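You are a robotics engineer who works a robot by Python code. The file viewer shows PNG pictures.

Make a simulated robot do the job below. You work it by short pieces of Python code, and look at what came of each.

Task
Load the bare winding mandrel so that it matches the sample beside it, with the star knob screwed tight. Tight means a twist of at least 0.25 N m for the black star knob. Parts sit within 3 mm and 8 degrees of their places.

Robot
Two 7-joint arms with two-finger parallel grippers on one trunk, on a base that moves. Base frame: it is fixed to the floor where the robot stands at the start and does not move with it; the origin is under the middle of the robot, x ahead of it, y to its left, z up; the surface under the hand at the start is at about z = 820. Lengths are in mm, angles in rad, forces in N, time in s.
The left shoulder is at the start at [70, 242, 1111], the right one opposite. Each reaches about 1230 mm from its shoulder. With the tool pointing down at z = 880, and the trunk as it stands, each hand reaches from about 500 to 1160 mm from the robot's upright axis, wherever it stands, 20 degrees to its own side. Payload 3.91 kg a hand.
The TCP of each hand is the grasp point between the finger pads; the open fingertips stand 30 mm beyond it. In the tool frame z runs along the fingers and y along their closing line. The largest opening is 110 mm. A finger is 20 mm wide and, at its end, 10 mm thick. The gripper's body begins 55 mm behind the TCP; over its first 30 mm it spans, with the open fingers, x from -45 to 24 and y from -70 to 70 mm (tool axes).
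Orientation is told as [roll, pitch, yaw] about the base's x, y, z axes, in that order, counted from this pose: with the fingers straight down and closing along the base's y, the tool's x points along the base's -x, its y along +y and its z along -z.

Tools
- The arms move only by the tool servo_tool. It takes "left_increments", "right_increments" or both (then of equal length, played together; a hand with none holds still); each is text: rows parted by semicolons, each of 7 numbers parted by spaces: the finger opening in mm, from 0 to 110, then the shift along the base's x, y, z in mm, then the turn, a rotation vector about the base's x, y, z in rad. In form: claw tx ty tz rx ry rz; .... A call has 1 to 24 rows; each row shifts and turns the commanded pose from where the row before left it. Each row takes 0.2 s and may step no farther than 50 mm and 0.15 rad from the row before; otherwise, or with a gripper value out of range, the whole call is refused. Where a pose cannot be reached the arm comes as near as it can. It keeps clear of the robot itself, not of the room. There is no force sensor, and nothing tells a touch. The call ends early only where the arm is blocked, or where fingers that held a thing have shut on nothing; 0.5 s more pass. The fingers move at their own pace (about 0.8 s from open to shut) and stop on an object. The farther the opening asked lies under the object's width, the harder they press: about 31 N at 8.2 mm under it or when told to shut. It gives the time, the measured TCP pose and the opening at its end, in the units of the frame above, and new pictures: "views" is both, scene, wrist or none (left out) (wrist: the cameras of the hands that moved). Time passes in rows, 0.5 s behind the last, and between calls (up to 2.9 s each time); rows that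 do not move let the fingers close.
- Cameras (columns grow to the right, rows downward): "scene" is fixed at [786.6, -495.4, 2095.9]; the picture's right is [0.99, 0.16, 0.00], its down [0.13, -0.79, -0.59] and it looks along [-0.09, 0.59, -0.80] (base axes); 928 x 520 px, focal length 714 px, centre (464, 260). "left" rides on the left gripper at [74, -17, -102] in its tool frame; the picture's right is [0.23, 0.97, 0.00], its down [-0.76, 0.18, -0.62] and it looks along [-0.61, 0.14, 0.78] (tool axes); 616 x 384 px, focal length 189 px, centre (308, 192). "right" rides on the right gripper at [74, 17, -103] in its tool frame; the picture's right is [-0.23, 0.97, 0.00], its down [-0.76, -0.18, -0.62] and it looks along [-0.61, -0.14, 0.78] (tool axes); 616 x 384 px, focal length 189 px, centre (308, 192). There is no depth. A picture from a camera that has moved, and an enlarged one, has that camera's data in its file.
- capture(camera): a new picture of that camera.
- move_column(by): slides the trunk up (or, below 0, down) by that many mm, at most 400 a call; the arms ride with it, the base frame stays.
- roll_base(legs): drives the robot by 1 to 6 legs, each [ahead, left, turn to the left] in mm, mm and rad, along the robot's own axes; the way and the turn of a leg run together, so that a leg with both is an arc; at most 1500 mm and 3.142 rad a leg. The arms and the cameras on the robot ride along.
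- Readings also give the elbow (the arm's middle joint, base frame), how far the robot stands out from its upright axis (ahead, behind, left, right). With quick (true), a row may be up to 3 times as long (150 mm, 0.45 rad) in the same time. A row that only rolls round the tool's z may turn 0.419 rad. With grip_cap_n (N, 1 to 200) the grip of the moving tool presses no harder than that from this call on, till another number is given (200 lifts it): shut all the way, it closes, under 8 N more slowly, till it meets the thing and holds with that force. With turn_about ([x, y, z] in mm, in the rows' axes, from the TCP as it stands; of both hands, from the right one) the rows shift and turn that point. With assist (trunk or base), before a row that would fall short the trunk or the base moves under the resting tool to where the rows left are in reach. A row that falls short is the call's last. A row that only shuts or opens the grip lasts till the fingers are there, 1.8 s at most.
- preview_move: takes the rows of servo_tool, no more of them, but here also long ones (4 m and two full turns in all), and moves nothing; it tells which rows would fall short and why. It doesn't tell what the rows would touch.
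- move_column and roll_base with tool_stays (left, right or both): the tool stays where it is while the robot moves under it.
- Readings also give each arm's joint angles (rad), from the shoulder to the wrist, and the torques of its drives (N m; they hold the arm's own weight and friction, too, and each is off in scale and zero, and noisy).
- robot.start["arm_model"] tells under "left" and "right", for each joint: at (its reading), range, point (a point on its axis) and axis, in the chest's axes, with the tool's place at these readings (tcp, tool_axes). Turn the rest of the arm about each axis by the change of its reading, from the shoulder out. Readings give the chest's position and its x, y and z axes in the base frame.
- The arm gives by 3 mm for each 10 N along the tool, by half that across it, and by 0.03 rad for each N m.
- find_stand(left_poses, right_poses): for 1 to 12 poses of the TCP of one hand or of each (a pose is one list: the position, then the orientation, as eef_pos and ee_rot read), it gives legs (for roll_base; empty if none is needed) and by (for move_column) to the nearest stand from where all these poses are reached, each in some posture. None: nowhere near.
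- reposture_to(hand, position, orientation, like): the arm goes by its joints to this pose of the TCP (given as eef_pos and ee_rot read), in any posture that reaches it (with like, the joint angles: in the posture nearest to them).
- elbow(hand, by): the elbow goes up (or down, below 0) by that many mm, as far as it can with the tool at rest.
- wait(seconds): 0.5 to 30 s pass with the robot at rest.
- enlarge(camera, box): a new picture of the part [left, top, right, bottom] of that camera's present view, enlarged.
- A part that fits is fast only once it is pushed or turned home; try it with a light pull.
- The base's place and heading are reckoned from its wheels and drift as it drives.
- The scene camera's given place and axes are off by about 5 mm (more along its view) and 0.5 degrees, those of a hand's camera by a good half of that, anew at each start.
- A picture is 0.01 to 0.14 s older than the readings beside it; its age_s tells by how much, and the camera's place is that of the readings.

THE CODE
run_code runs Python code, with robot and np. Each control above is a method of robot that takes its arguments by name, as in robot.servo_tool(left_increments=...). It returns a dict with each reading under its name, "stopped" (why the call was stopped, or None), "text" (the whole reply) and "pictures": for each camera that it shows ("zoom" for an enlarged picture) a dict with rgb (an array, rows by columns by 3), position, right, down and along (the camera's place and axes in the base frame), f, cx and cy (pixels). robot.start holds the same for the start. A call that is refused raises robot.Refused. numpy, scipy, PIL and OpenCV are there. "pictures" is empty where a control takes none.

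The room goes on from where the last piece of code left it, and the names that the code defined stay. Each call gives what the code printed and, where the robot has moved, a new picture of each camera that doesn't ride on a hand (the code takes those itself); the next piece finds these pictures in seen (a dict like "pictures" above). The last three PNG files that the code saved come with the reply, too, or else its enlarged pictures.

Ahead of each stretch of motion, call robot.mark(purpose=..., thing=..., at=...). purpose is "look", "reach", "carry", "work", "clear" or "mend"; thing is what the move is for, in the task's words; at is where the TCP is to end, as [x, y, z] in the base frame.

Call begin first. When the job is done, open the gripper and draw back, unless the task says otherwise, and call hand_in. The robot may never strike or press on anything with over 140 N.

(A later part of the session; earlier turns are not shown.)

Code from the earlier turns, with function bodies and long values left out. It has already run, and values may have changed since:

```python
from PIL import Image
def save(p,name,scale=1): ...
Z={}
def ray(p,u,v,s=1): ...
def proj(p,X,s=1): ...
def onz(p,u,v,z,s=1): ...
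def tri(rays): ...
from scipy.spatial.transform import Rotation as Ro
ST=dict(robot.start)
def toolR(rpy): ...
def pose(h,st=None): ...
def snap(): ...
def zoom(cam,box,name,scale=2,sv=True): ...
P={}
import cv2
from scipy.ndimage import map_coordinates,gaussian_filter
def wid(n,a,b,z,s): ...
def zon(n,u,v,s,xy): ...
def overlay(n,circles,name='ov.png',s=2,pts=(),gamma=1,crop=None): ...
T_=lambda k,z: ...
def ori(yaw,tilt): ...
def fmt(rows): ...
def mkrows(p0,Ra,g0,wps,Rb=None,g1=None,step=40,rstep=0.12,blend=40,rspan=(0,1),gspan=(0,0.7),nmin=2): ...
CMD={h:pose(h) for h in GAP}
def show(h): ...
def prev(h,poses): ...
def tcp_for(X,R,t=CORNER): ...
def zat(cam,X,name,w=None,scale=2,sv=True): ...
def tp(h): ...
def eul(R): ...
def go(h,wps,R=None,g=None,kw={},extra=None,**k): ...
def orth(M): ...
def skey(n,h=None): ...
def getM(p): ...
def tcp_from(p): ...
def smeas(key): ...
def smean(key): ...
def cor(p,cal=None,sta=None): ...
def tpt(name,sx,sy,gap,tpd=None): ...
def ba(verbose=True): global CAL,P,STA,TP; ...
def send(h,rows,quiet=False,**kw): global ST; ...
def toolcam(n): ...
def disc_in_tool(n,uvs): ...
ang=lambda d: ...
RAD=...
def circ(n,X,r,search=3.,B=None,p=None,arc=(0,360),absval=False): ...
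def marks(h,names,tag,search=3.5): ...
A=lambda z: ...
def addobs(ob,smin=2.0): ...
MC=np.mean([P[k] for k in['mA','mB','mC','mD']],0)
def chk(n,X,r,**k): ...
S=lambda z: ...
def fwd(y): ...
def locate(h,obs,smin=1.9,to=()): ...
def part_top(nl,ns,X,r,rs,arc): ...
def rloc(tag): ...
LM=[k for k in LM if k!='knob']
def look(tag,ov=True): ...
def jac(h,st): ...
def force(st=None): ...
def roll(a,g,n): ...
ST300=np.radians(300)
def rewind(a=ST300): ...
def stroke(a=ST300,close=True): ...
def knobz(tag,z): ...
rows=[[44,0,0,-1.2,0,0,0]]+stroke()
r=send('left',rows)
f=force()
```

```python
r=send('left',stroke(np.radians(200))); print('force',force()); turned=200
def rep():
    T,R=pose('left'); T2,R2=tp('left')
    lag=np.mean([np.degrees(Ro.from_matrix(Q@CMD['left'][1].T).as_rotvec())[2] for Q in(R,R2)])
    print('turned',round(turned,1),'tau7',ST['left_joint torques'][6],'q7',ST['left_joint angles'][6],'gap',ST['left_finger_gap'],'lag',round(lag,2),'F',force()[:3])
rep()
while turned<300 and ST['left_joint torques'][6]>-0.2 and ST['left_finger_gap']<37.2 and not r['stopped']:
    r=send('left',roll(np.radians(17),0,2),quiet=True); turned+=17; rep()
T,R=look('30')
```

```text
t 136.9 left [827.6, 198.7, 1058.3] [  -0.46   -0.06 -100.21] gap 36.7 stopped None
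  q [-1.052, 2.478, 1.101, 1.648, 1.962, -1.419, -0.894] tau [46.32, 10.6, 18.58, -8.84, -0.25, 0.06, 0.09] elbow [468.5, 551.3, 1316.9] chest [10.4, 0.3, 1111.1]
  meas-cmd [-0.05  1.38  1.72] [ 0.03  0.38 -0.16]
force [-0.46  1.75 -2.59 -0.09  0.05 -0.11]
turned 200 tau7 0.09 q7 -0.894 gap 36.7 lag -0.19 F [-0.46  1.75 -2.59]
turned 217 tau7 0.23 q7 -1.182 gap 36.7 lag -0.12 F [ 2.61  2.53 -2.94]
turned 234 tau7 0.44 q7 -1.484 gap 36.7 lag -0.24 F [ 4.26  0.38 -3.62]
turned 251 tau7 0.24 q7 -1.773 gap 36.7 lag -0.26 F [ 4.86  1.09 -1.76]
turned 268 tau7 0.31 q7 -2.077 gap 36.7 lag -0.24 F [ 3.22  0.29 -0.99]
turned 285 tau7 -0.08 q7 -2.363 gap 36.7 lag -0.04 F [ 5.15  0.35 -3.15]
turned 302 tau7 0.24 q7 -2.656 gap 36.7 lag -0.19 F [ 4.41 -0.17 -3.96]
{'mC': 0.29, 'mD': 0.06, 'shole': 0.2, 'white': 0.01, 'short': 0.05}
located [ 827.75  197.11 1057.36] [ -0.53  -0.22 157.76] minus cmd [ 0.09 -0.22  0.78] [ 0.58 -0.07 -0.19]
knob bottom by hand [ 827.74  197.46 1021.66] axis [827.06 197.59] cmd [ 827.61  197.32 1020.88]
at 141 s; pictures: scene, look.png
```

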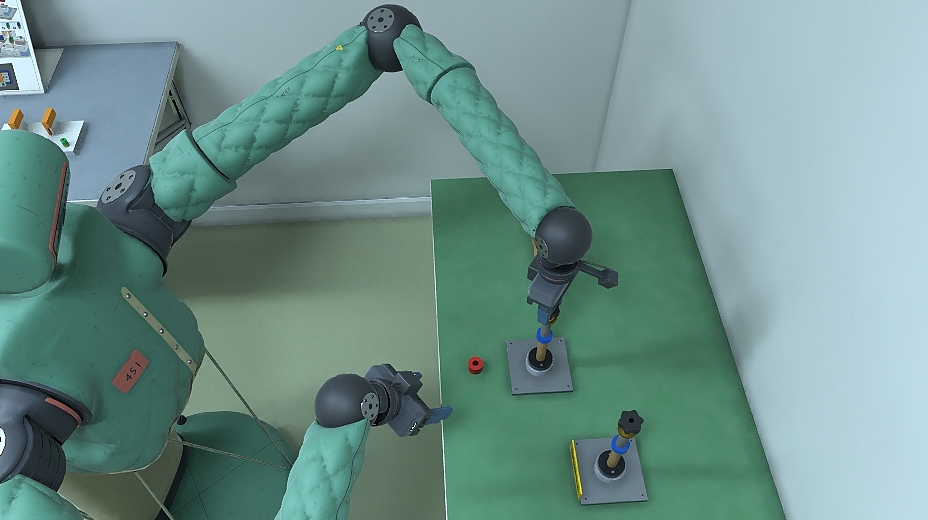

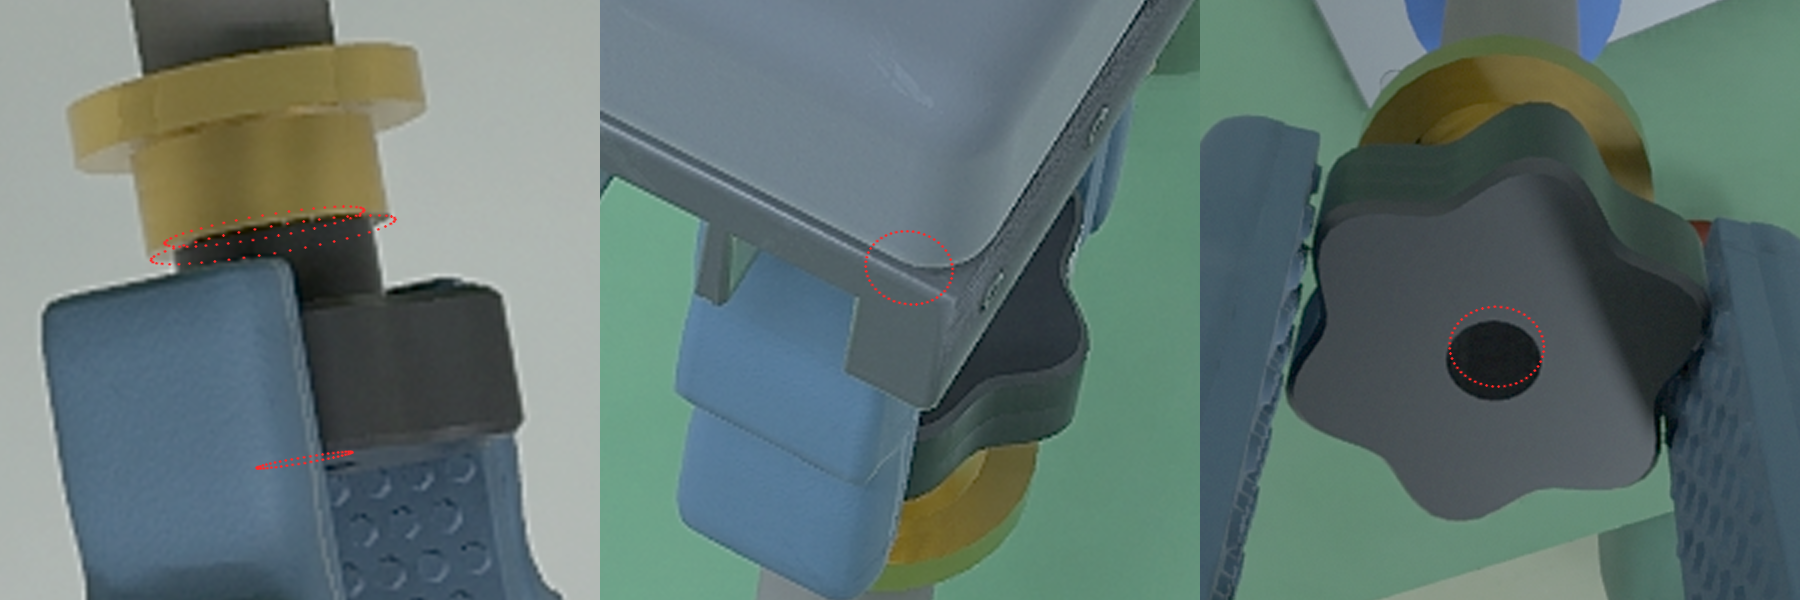

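```python
zat('scene',A(880),'S31',sv=False); overlay('S31',[(P['mpin'],2),(P['mpin2'],2)],'a.png',s=3,crop=(1000,500,1800,1250),gamma=0.8)
overlay('R30',[],'b.png',s=10,crop=(2550,1350,3650,2150),gamma=0.7)
```

```text
at 141 s; pictures: a.png, b.png
```

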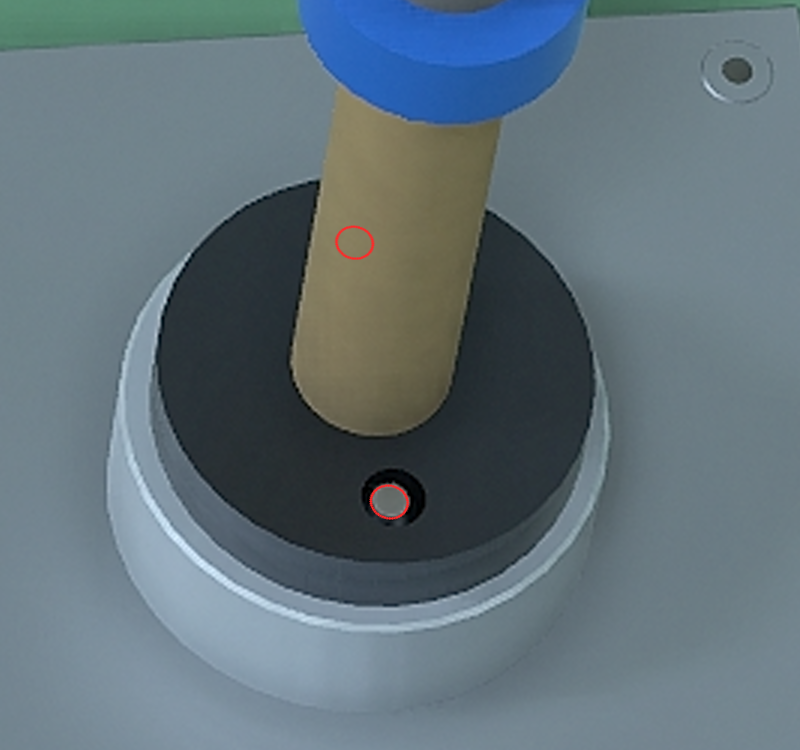

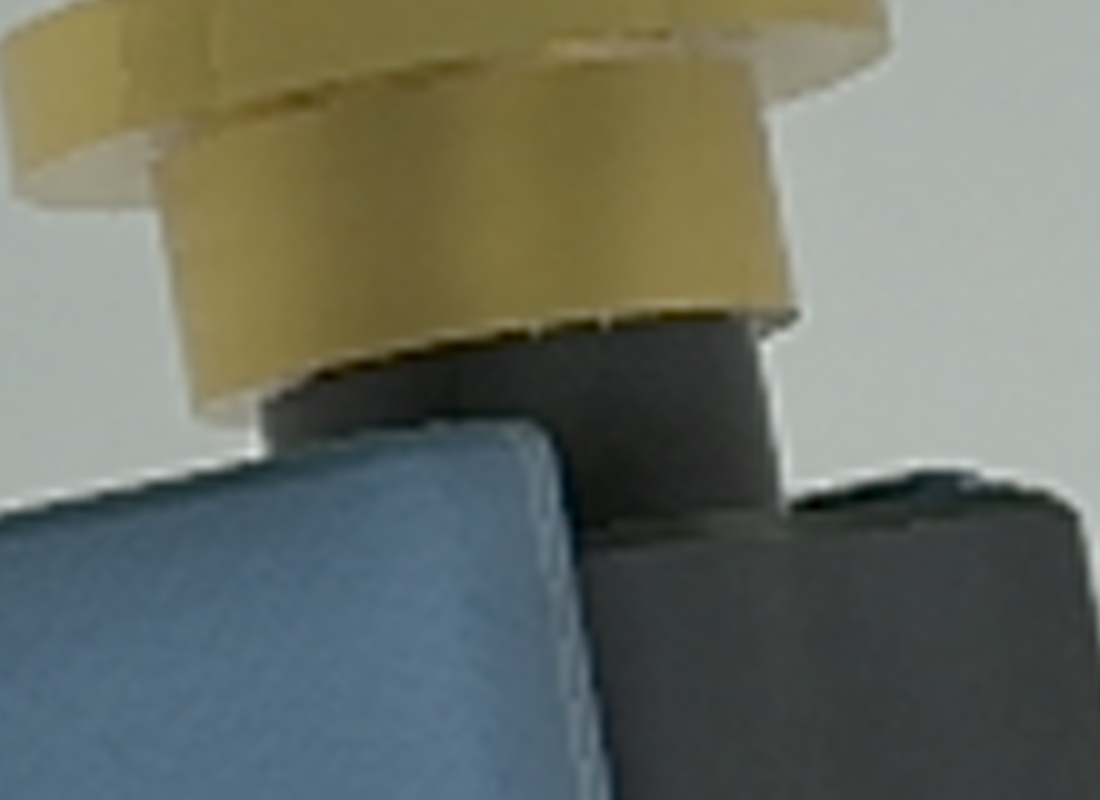

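```python
r=send('left',rewind(np.radians(180))+[[44,0,0,0,0,0,0],[0,0,0,0,0,0,0]]); turned=0; rep()
zoom('left',[235,115,385,208],'K31',sv=False)
while turned<120 and ST['left_joint torques'][6]>-0.25-(0.3 if turned==0 else 0) and ST['left_finger_gap']<37.2 and not r['stopped']:
    r=send('left',roll(np.radians(14),0,2),quiet=True); turned+=14; rep()
T,R=look('32')
```

```text
t 145.1 left [826.2, 196.3, 1057.4] [ -0.57   0.   -21.77] gap 36.7 stopped None
  q [-0.908, 2.552, 0.874, 1.649, 2.112, -1.274, 0.405] tau [46.96, 10.31, 16.65, -10.5, 0.07, -0.19, 0.14] elbow [452.2, 520.5, 1379.4] chest [10.8, 0.7, 1111.2]
  meas-cmd [-1.45 -1.02  0.82] [-0.53  0.14  0.28]
turned 0 tau7 0.14 q7 0.405 gap 36.7 lag 0.27 F [ 0.19  0.74 -2.3 ]
turned 14 tau7 -0.01 q7 0.171 gap 36.7 lag 0.13 F [ 4.08 -0.25  0.93]
turned 28 tau7 0.0 q7 -0.059 gap 36.3 lag 0.33 F [ 0.94  2.95 -2.55]
turned 42 tau7 -0.45 q7 -0.281 gap 36.5 lag 0.72 F [3.49 2.39 0.82]
{'mA': 0.25, 'mB': 0.18, 'mD': 0.06, 'red': 0.12}
located [ 827.21  197.5  1058.01] [ -0.4   -0.29 -63.34] minus cmd [-0.44  0.17  1.44] [-0.43  0.15  0.71]
knob bottom by hand [ 827.07  197.22 1022.32] axis [827.06 197.59] cmd [ 827.61  197.32 1020.88]
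at 147 s; pictures: scene, look.png
```

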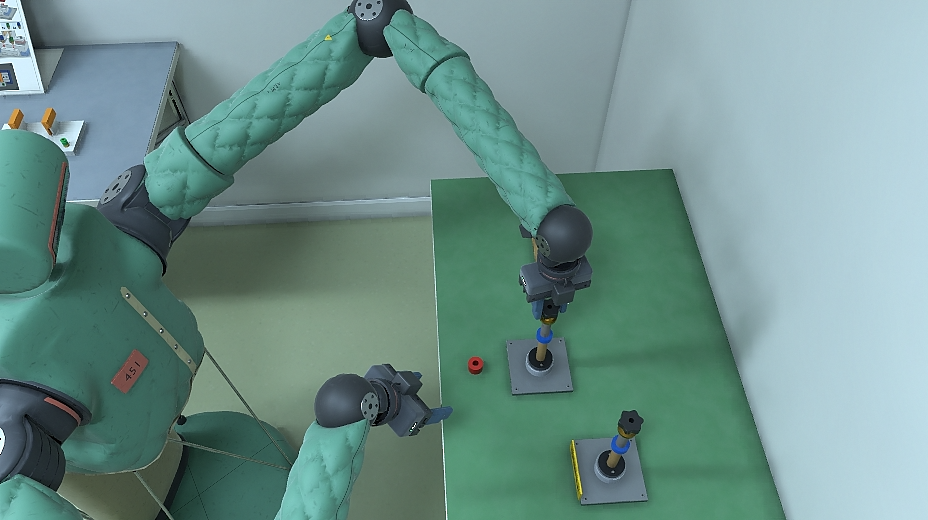

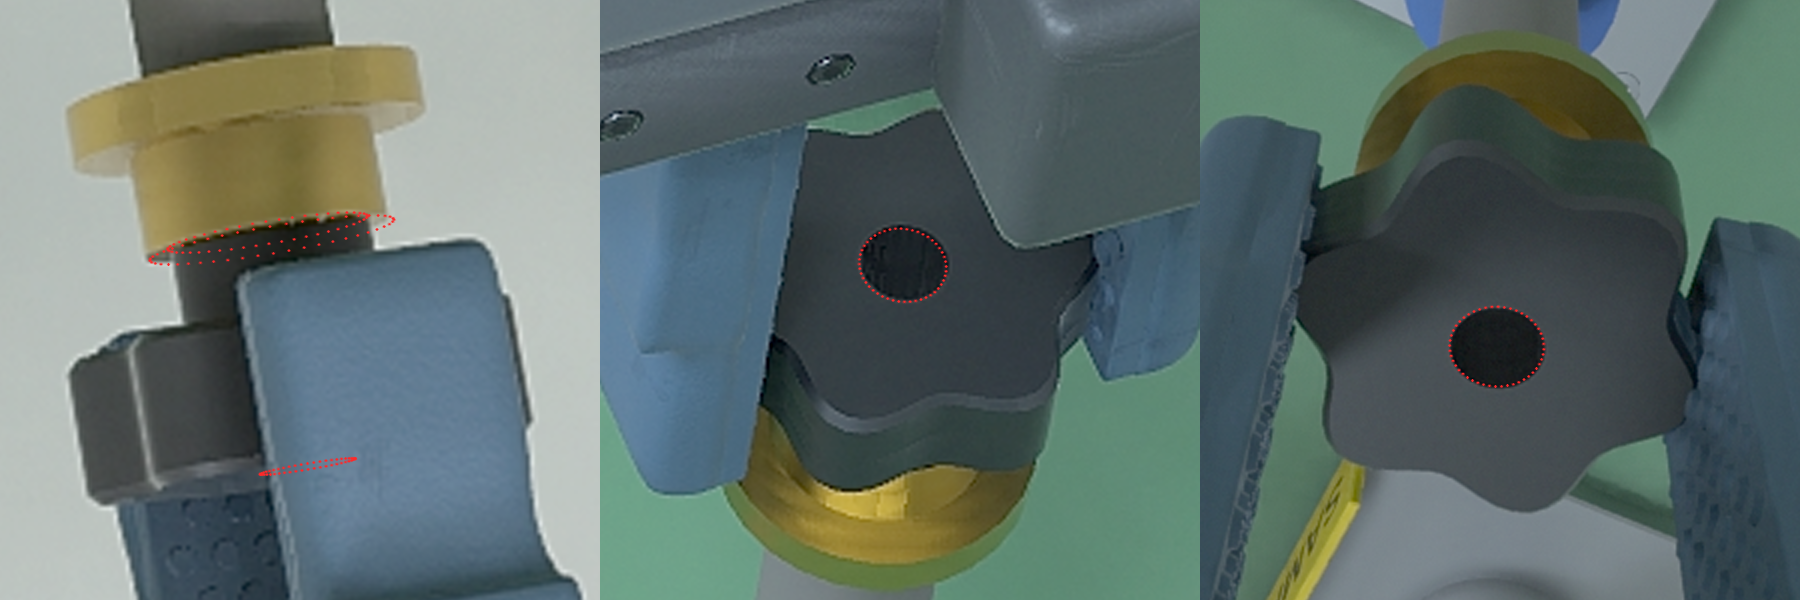

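```python
def kangle(n,zt):
    p=toolcam(n); g=gaussian_filter(np.sqrt(np.asarray(p['rgb'],float)),(0.7,0.7,0))
    c,s,_=circ(n,np.array([0,0,zt]),4.25,2.5,p=p); o,d=ray(p,*c); C=o+d*(zt-o[2])/d[2]
    th=np.radians(np.arange(122,239,2)); rr=np.arange(13.5,22,0.05); prof=[]
    for a in th:
        uv=proj(p,C+[0,0,0.7]+np.outer(rr,[np.cos(a),np.sin(a),0]))-0.5
        v=np.stack([map_coordinates(g[...,i],[uv[:,1],uv[:,0]],order=1) for i in range(3)],1); e=np.linalg.norm(np.gradient(v,axis=0),axis=1); prof.append(rr[np.argmax(e>0.6*e.max())])
    co=np.linalg.lstsq(np.c_[np.ones_like(th),np.cos(6*th),np.sin(6*th)],np.array(prof),rcond=None)[0]
    return round(np.degrees(np.arctan2(co[2],co[1]))/6,1),co
for n in['K26','K29','K30','K31','K32']: print(n,kangle(n,14.2))
for i in range(3):
    r=robot.wait(seconds=0.5); ST={**ST,**r}; rep()
zoom('left',[235,115,385,208],'K33',sv=False); print(kangle('K33',14.2))
overlay('K31',[],'a.png',s=2,crop=(280,130,880,730),gamma=0.6)
```

```text
K26 (np.float64(1.2), array([17.4 ,  1.88,  0.24]))
K29 (np.float64(1.3), array([17.38,  1.9 ,  0.27]))
K30 (np.float64(1.5), array([17.49,  1.91,  0.3 ]))
K31 (np.float64(1.8), array([17.44,  1.86,  0.35]))
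K32 (np.float64(-21.8), array([17.45, -1.29, -1.51]))
turned 42 tau7 -0.25 q7 -0.284 gap 36.1 lag 0.54 F [5.35 0.73 0.48]
turned 42 tau7 0.17 q7 -0.284 gap 36.1 lag 0.51 F [1.16 0.27 0.66]
turned 42 tau7 -0.18 q7 -0.286 gap 36.1 lag 0.49 F [3.63 0.94 0.5 ]
(np.float64(-22.0), array([17.44, -1.32, -1.46]))
at 149 s; pictures: scene, a.png
```

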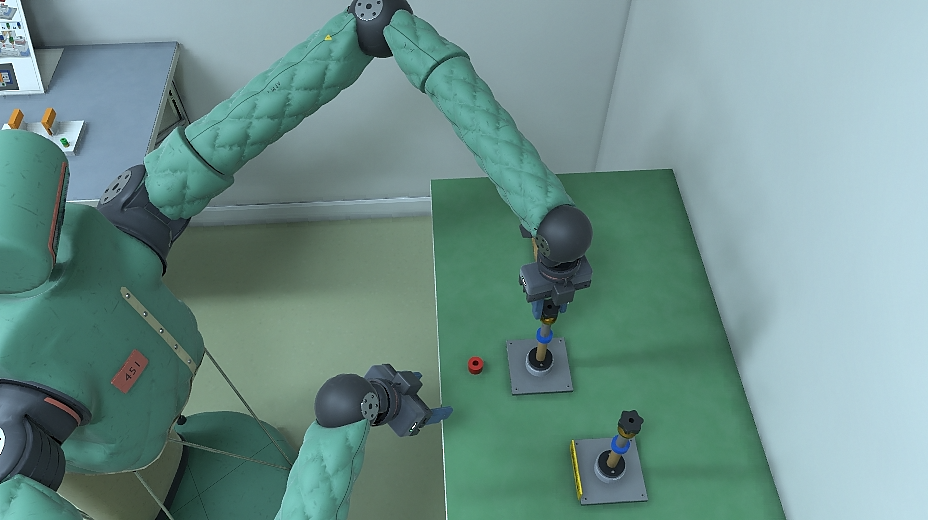

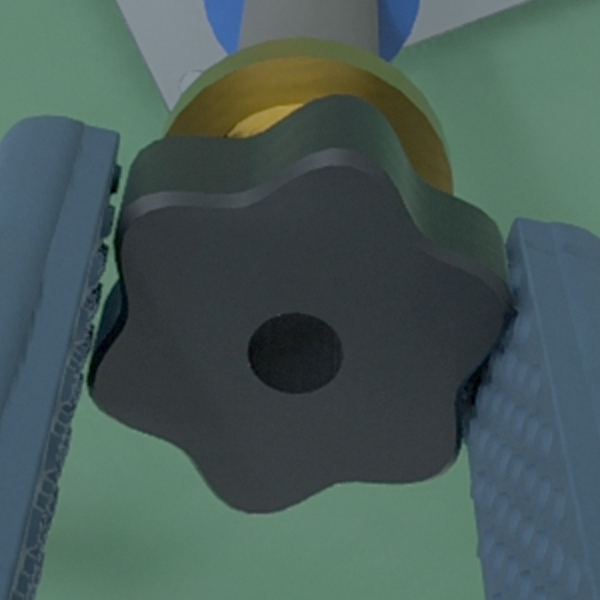

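```python
r=send('left',[[0,0,0,0,0,0,0]]*2+roll(np.radians(12),0,3),quiet=True,grip_cap_n=200); turned+=12; rep()
zoom('left',[235,115,385,208],'K34',sv=False); print(kangle('K34',14.2))
T,R=look('34')
```

```text
turned 54 tau7 -0.06 q7 -0.475 gap 36.3 lag 1.24 F [ 3.96  2.16 -0.98]
(np.float64(27.1), array([17.71, -1.59,  0.51]))
{'mA': 0.17, 'mB': 0.17, 'mC': 0.22, 'mD': 0.13, 'red': 0.16}
located [ 827.02  198.62 1058.22] [ -0.4    0.06 -74.69] minus cmd [-0.63  1.3   1.64] [-0.03  0.33  1.36]
knob bottom by hand [ 826.77  198.59 1022.52] axis [827.06 197.59] cmd [ 827.61  197.32 1020.88]
at 150 s; pictures: scene, look.png
```

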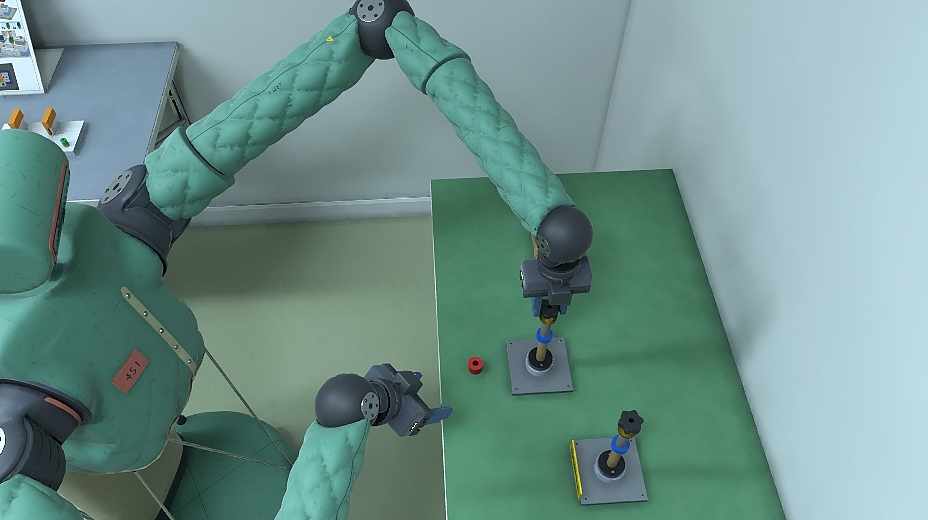

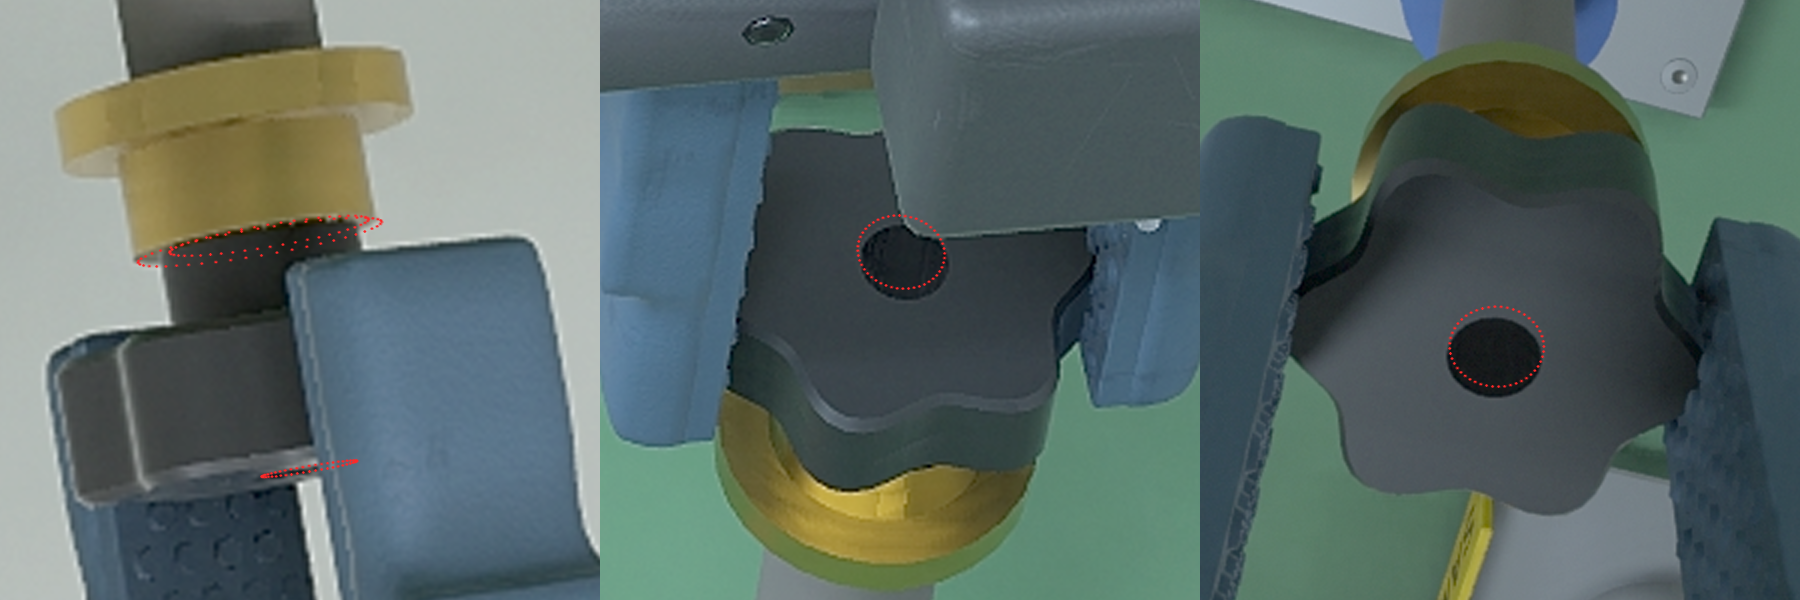

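```python
def shift(a,b,box):
    f=lambda n:cv2.cvtColor(np.asarray(Z[n]['rgb']).astype(np.uint8),cv2.COLOR_RGB2LAB)[box[1]:box[3],box[0]:box[2],1].astype(np.float32)
    A_,B_=f(a),f(b); M=np.eye(2,3,dtype=np.float32); return cv2.findTransformECC(A_,B_,M,cv2.MOTION_TRANSLATION)[1][:,2]
print('finger shifts px (5.4 px/mm)',shift('K33','K34',(150,112,204,142)),shift('K33','K34',(385,165,440,190)))
tt=[]
for i in range(4):
    r=robot.wait(seconds=0.5); ST={**ST,**r}; rep(); tt.append(ST['left_joint torques'][6])
print(np.mean(tt))
ob=marks('left',LM,'K35'); T35,R35=locate('left',ob,2.0)
import os; os.remove('marks.png')
```

```text
finger shifts px (5.4 px/mm) [-0.69 -0.52] [0.37 0.31]
turned 54 tau7 -0.12 q7 -0.485 gap 36.3 lag 0.66 F [ 3.58  2.81 -0.9 ]
turned 54 tau7 -0.24 q7 -0.487 gap 36.3 lag 0.44 F [ 5.79  2.25 -1.47]
turned 54 tau7 0.05 q7 -0.49 gap 36.3 lag 0.33 F [ 2.4   2.5  -0.29]
turned 54 tau7 -0.34 q7 -0.49 gap 36.3 lag 0.26 F [ 5.03  3.02 -1.71]
-0.1625
{'mB': 0.2, 'mC': 0.18, 'mD': 0.08, 'red': 0.08}
located [ 827.04  198.39 1058.22] [ -0.22  -0.18 -75.82] minus cmd [-0.61  1.07  1.64] [-0.22  0.09  0.24]
at 152 s; pictures: scene, 895_zoom.png, 897_zoom.png, 899_zoom.png
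```

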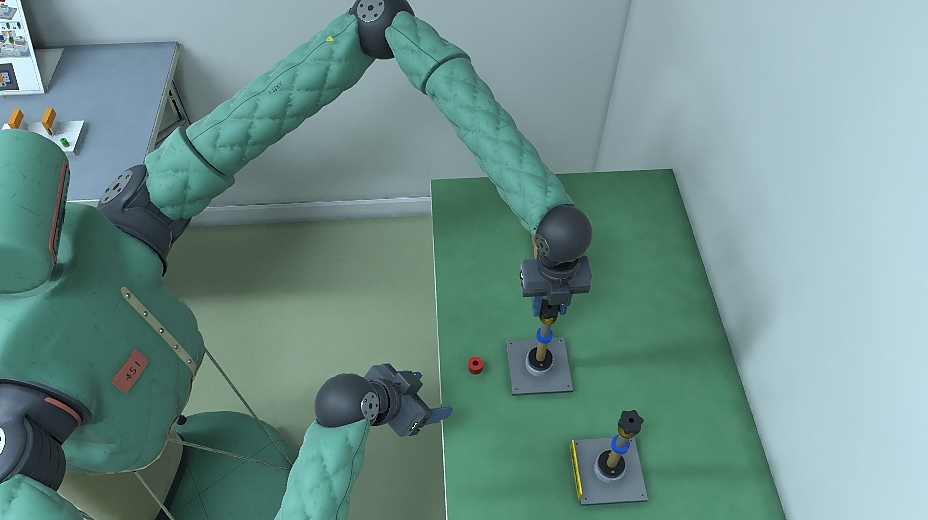

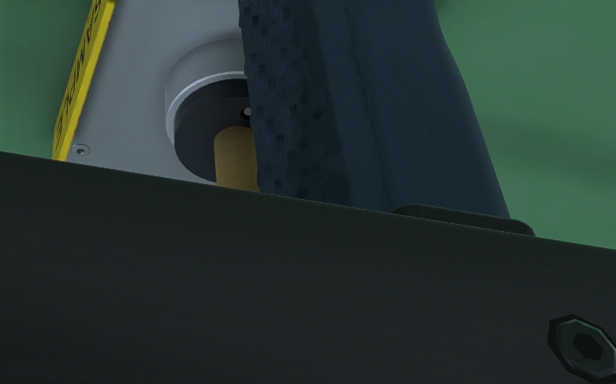

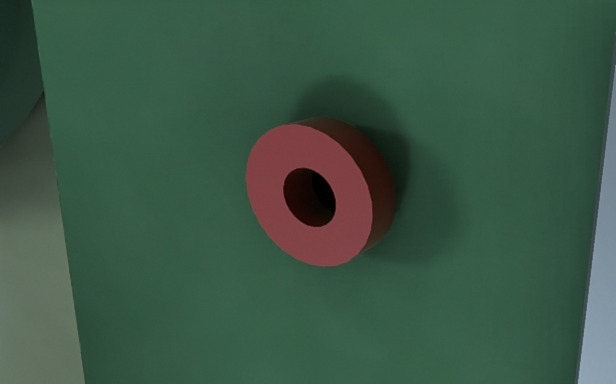

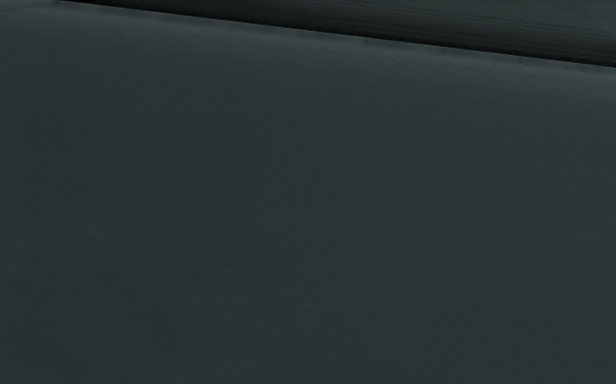

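```python
zoom('left',[235,115,385,208],'K35',sv=False); print(kangle('K35',14.2))
rows=[[48,0,0,0,0,0,0],[48,0,-0.3,0,0,0,0.14]]+roll(-(np.radians(35)-0.14),48,2)+[[42,0,0,0,0,0,0],[0,0,0,0,0,0,0]]
r=send('left',rows,grip_cap_n=200); turned=0; rep()
T,R=look('36'); a=kangle('K36',14.2); print(a,'knob yaw',(eul(R)[2]-a[0])%60)
print('finger shifts vs 18 N',shift('K31','K36',(150,112,204,142)),shift('K31','K36',(385,165,440,190)))
```

```text
(np.float64(26.5), array([17.58, -1.71,  0.65]))
t 154.8 left [826.8, 198.4, 1059.2] [ -0.34  -0.17 -41.08] gap 36.1 stopped None
  q [-0.935, 2.532, 0.923, 1.653, 2.073, -1.304, 0.089] tau [46.79, 11.05, 16.69, -7.18, 0.81, -1.05, 0.03] elbow [452.9, 528.2, 1366.2] chest [10.5, 0.1, 1111.6]
  meas-cmd [-0.85  1.38  2.62] [-0.36  0.03 -0.03]
turned 0 tau7 0.03 q7 0.089 gap 36.1 lag -0.07 F [ 5.9   0.89 -2.19]
{'mA': 0.17, 'mD': 0.07, 'shole2': 0.04, 'red': 0.09}
located [ 827.02  197.9  1058.46] [ -0.34  -0.14 -41.14] minus cmd [-0.63  0.87  1.88] [-0.34  0.05 -0.08]
knob bottom by hand [ 826.95  197.68 1022.76] axis [827.06 197.59] cmd [ 827.61  197.01 1020.88]
(np.float64(1.1), array([17.32,  1.87,  0.21])) knob yaw 17.761093772441427
finger shifts vs 18 N [ 1.35 -0.21] [ 0.04 -0.28]
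at 155 s; pictures: scene, look.png
```

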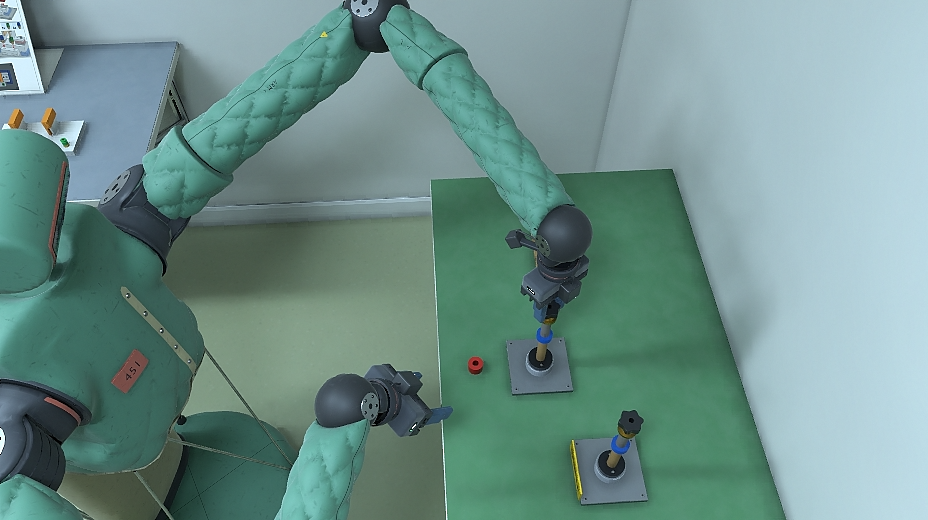

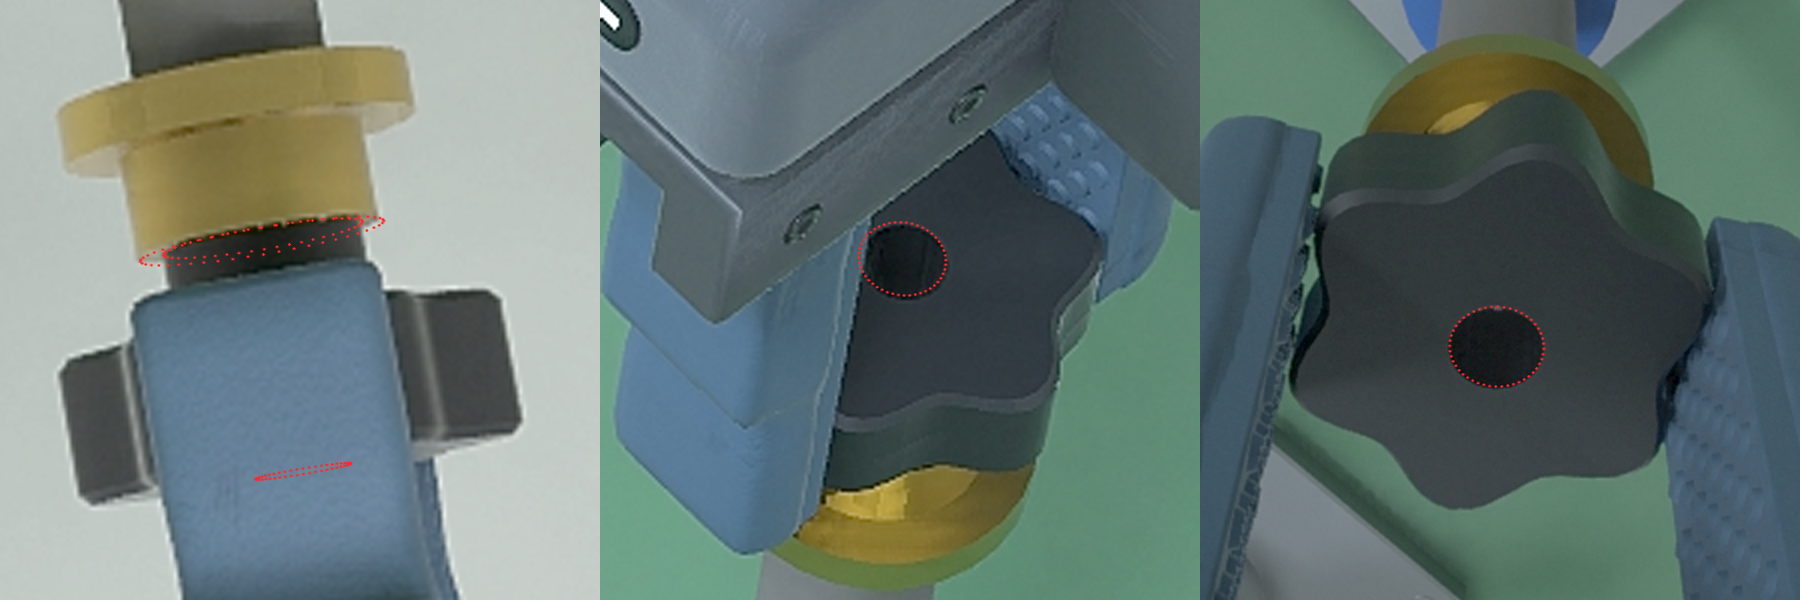

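```python
import io,contextlib
def kstate(tag):
    zoom('left',[235,115,385,208],tag,sv=False)
    with contextlib.redirect_stdout(io.StringIO()):
        ob=marks('left',LM,tag); T,R=locate('left',ob,2.0)
    a=kangle(tag,14.2)[0]; ky=(eul(R)[2]-a)%60
    print('   knob yaw',round(ky,2),'slip',a,'lag',round(np.degrees(Ro.from_matrix(R@CMD['left'][1].T).as_rotvec())[2],2),T); return ky
ky=17.76
for i in range(4):
    r=send('left',roll(np.radians(5),0,2),quiet=True); turned+=5; rep(); k2=kstate(f'K37_{i}')
    moved=(ky-k2+30)%60-30; ky=k2
    if i>=1 and moved<1: break
```

```text
turned 5 tau7 -0.31 q7 0.019 gap 36.1 lag 0.8 F [-1.    2.36  0.28]
   knob yaw 20.72 slip -6.0 lag 0.78 [ 826.71  198.03 1058.48]
turned 10 tau7 0.0 q7 -0.059 gap 36.0 lag 0.96 F [ 3.08  4.74 -0.82]
   knob yaw 15.88 slip -5.9 lag 1.03 [ 827.23  197.62 1058.5 ]
turned 15 tau7 -0.47 q7 -0.145 gap 35.8 lag 1.13 F [ 3.4   3.63 -1.95]
   knob yaw 17.57 slip -12.6 lag 1.03 [ 827.23  197.82 1058.66]
at 157 s; pictures: scene, marks.png
```

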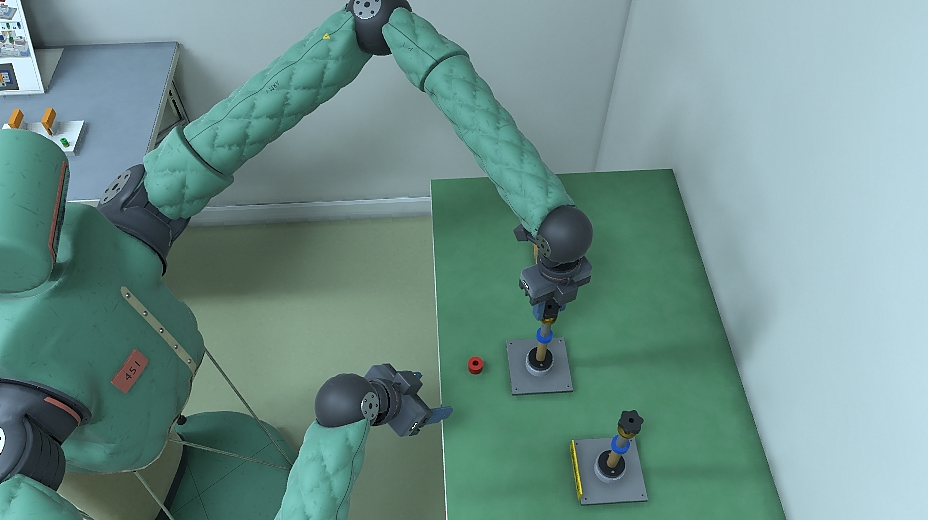

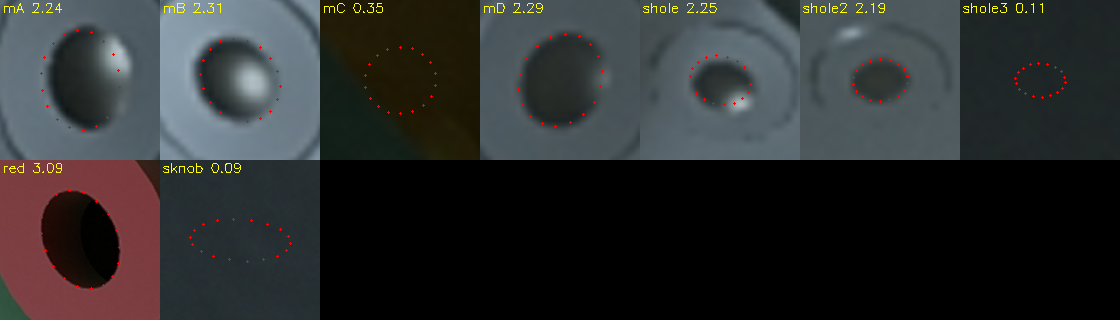

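```python
zat('scene',A(1030),'S38',sv=False)
def sprof(n,z,a0,a1):
    p=cor(n); g=gaussian_filter(np.asarray(p['rgb'],float).mean(2),0.6); th=np.radians(np.arange(a0,a1,0.1)); rr=np.arange(14,21.5,0.1)
    X=np.array(A(z))+np.stack([np.outer(np.cos(th),rr),np.outer(np.sin(th),rr),np.zeros((len(th),len(rr)))],-1); uv=proj(p,X)-0.5
    return map_coordinates(g,[uv[...,1],uv[...,0]],order=1)
ref=sprof('S32',1031.5,245,330)
for n in['S34','S36','S38']:
    ds=np.arange(-5,5,0.1); e=[np.mean(np.abs(sprof(n,1031.5,245+d,331+d)[:len(ref)]-ref)) for d in ds]; print(n,round(ds[np.argmin(e)],2),min(e))
Image.fromarray(np.hstack([cv2.resize(np.asarray(Z[n]['rgb']).astype(np.uint8)[170:350,385:555],None,fx=3,fy=3,interpolation=cv2.INTER_CUBIC) for n in('S32','S38')])).save('a.png')
```

```text
S34 -0.3 2.4937545945299773
S36 -0.1 7.095179182963641
S38 -0.3 2.533191018446125
at 157 s; pictures: a.png
```

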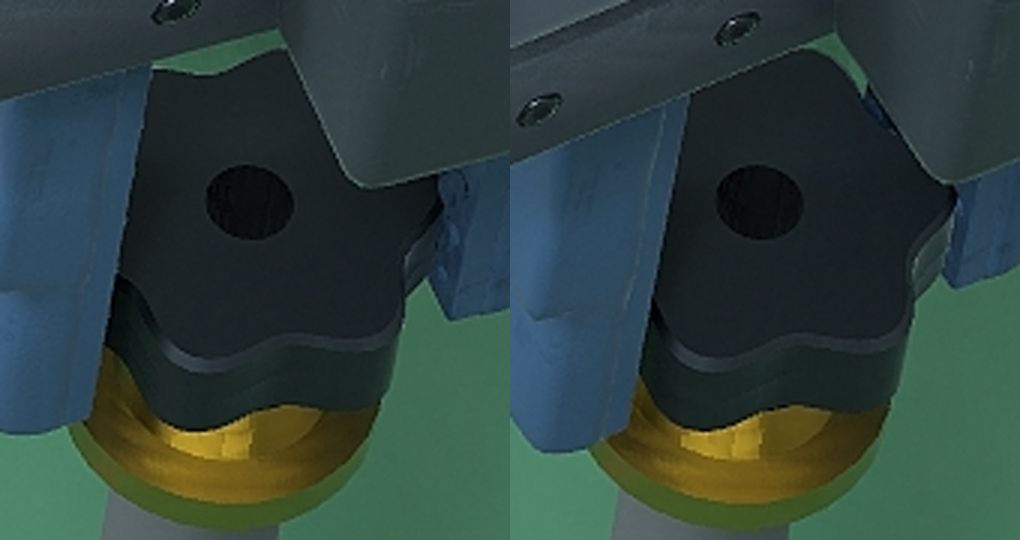

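```python
T,R=CMD['left']; park=np.array([720,330,1150.])
robot.mark(purpose='clear',thing='black star knob',at=park.tolist())
send('left',np.r_[[[75,0,0,0,0,0,0]],mkrows(T,R,75,[T+[0,0,80],park],R,75,step=34,blend=35)])
zoom('scene',[455,270,695,520],'fin',scale=2)
rloc('Rf'); os.remove('marks.png'); zat('right',A(945),'Rf',w=280,sv=False); zat('right',S(945),'Rfs',w=280,sv=False)
lv=lambda f:[(f(850),24),(f(860),24),(f(940),15),(f(952),15),(f(1009),16),(f(1023),11),(f(1044),4.25)]
overlay('Rf',lv(A),'_a.png',s=3,crop=(700,0,1150,1152),gamma=0.8); overlay('Rfs',lv(S),'_b.png',s=3,crop=(700,0,1150,1152),gamma=0.8)
im=np.hstack([np.asarray(Image.open(f)) for f in('_a.png','_b.png')])[::-1,::-1]; os.remove('_a.png'); os.remove('_b.png'); Image.fromarray(im).save('cmp.png')
for k,X in dict(knob=np.array(A(1044)),sknob=P['sknob'],red=P['red'],white=P['white'],short=P['short']).items():
    zat('scene',X,'Sf_'+k,sv=False); chk('Sf_'+k,X,RAD[k])
```

```text
t 159.8 left [719.8, 328.8, 1149.8] [ -0.57  -0.23 -56.04] gap 75.5 stopped None
  q [-0.744, 2.229, 0.941, 1.848, 2.047, -1.508, -0.213] tau [35.41, 21.34, 15.99, -8.52, -0.23, -0.6, 0.14] elbow [327.1, 653.8, 1360.6] chest [9.4, 1.5, 1111.6]
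  meas-cmd [-0.2 -1.2 -0.2] [-0.5   0.28  0.02]
{'mA': 0.09, 'mB': 0.02, 'mC': 0.0, 'shole2': 0.04, 'shole3': 0.07, 'short': 0.05, 'red': 0.01}
located [ 640.48   -4.28 1039.94] [ -0.23 -41.84  49.86] minus cmd [ 0.48  0.72 -0.06] [-0.24 -0.03 -0.29]
Sf_knob seen-model [ 0.13 -0.5   0.  ] score 2.58
Sf_sknob seen-model [-0.06 -0.03  0.  ] score 2.4
Sf_red seen-model [ 0.06 -0.1  -0.  ] score 2.88
Sf_white seen-model [ 0.01 -0.16  0.  ] score 3.22
Sf_short seen-model [-0.03 -0.03 -0.  ] score 3.07
at 160 s; pictures: scene, fin.png, cmp.png
```

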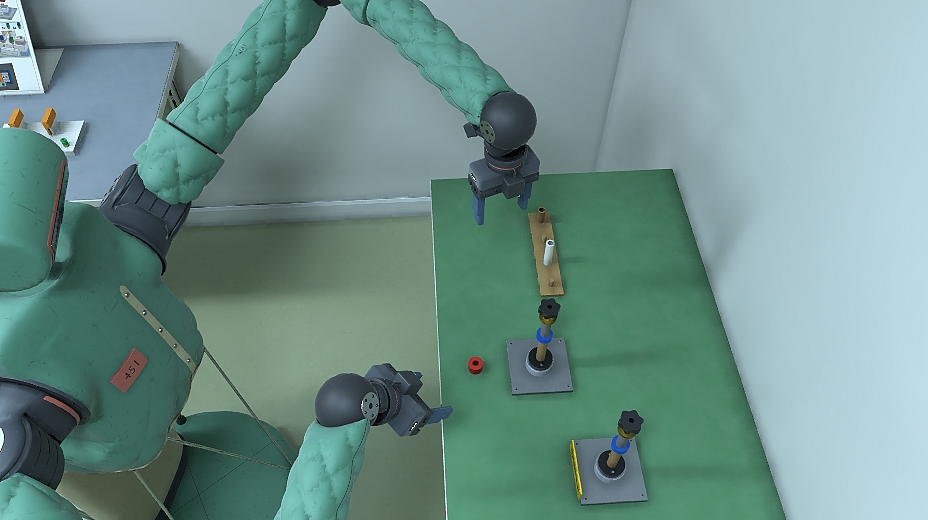

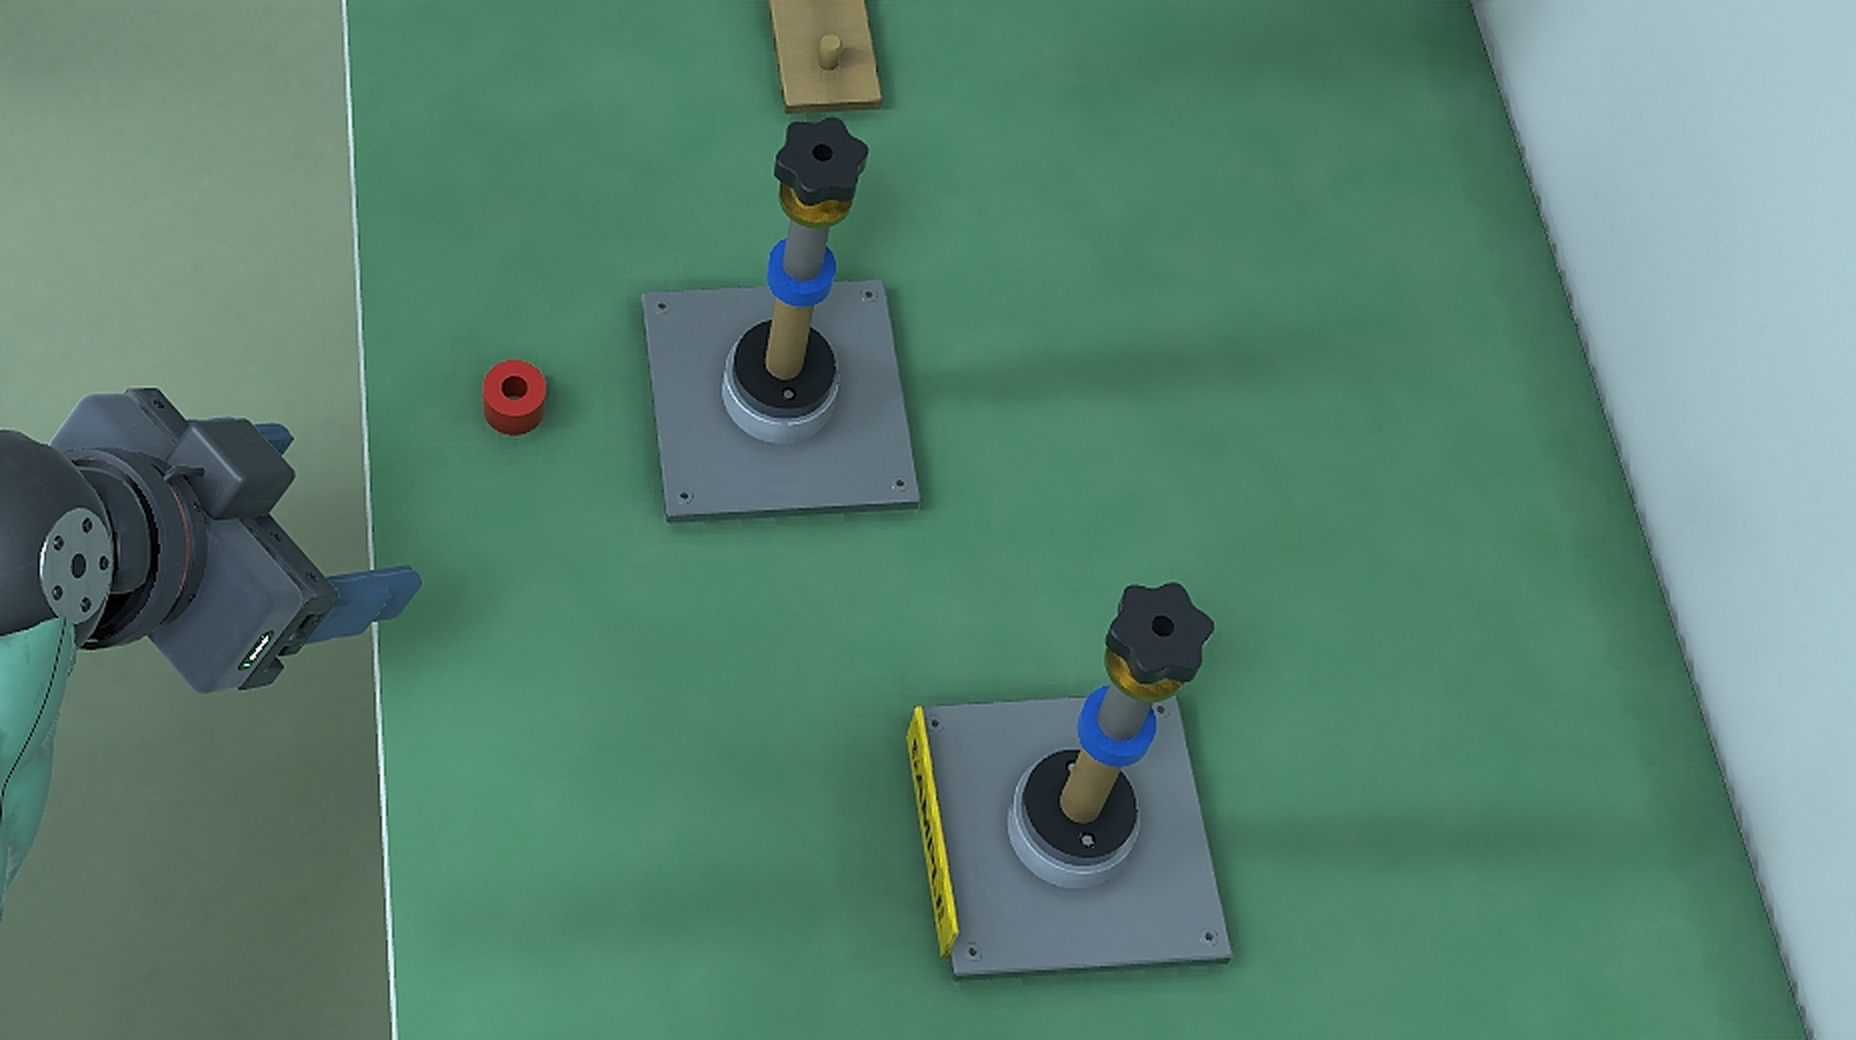

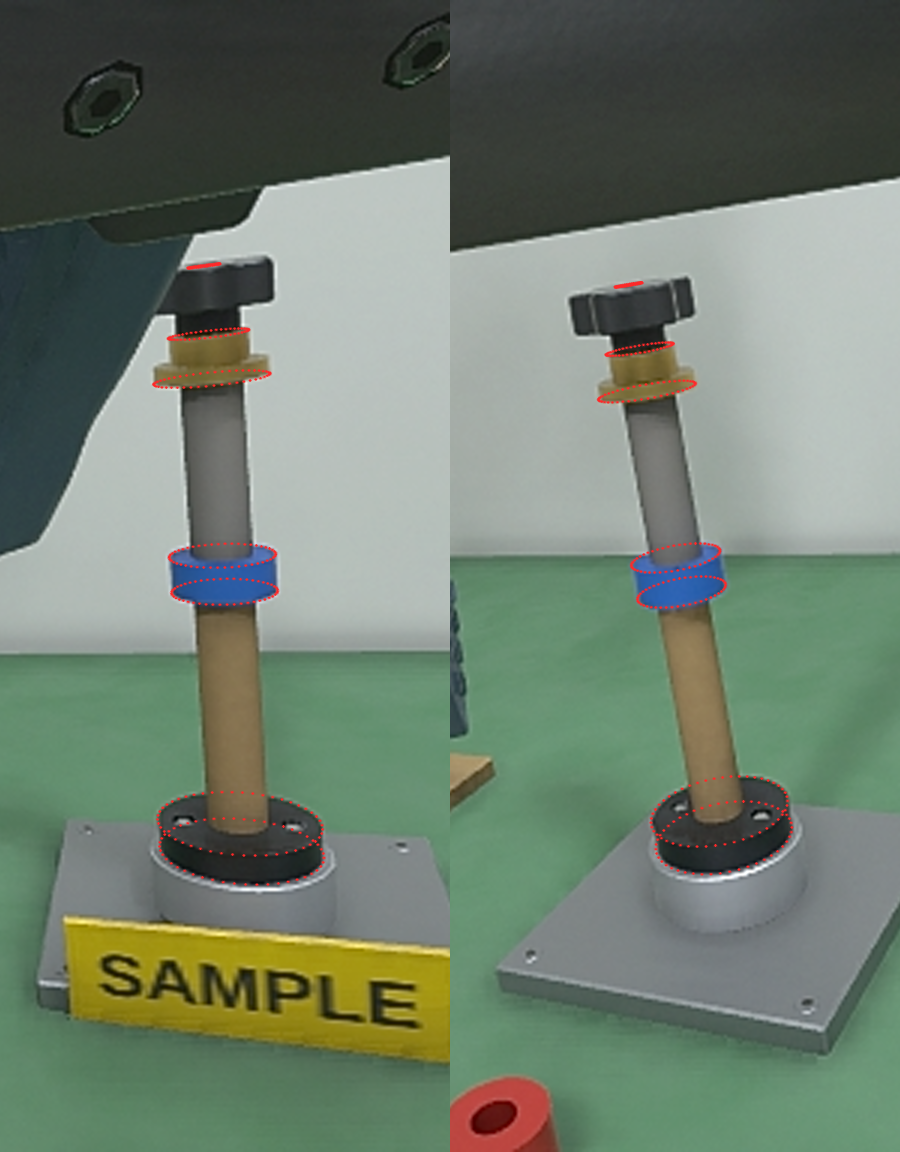

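Request:
hand_in()

```text
Handed in.
```

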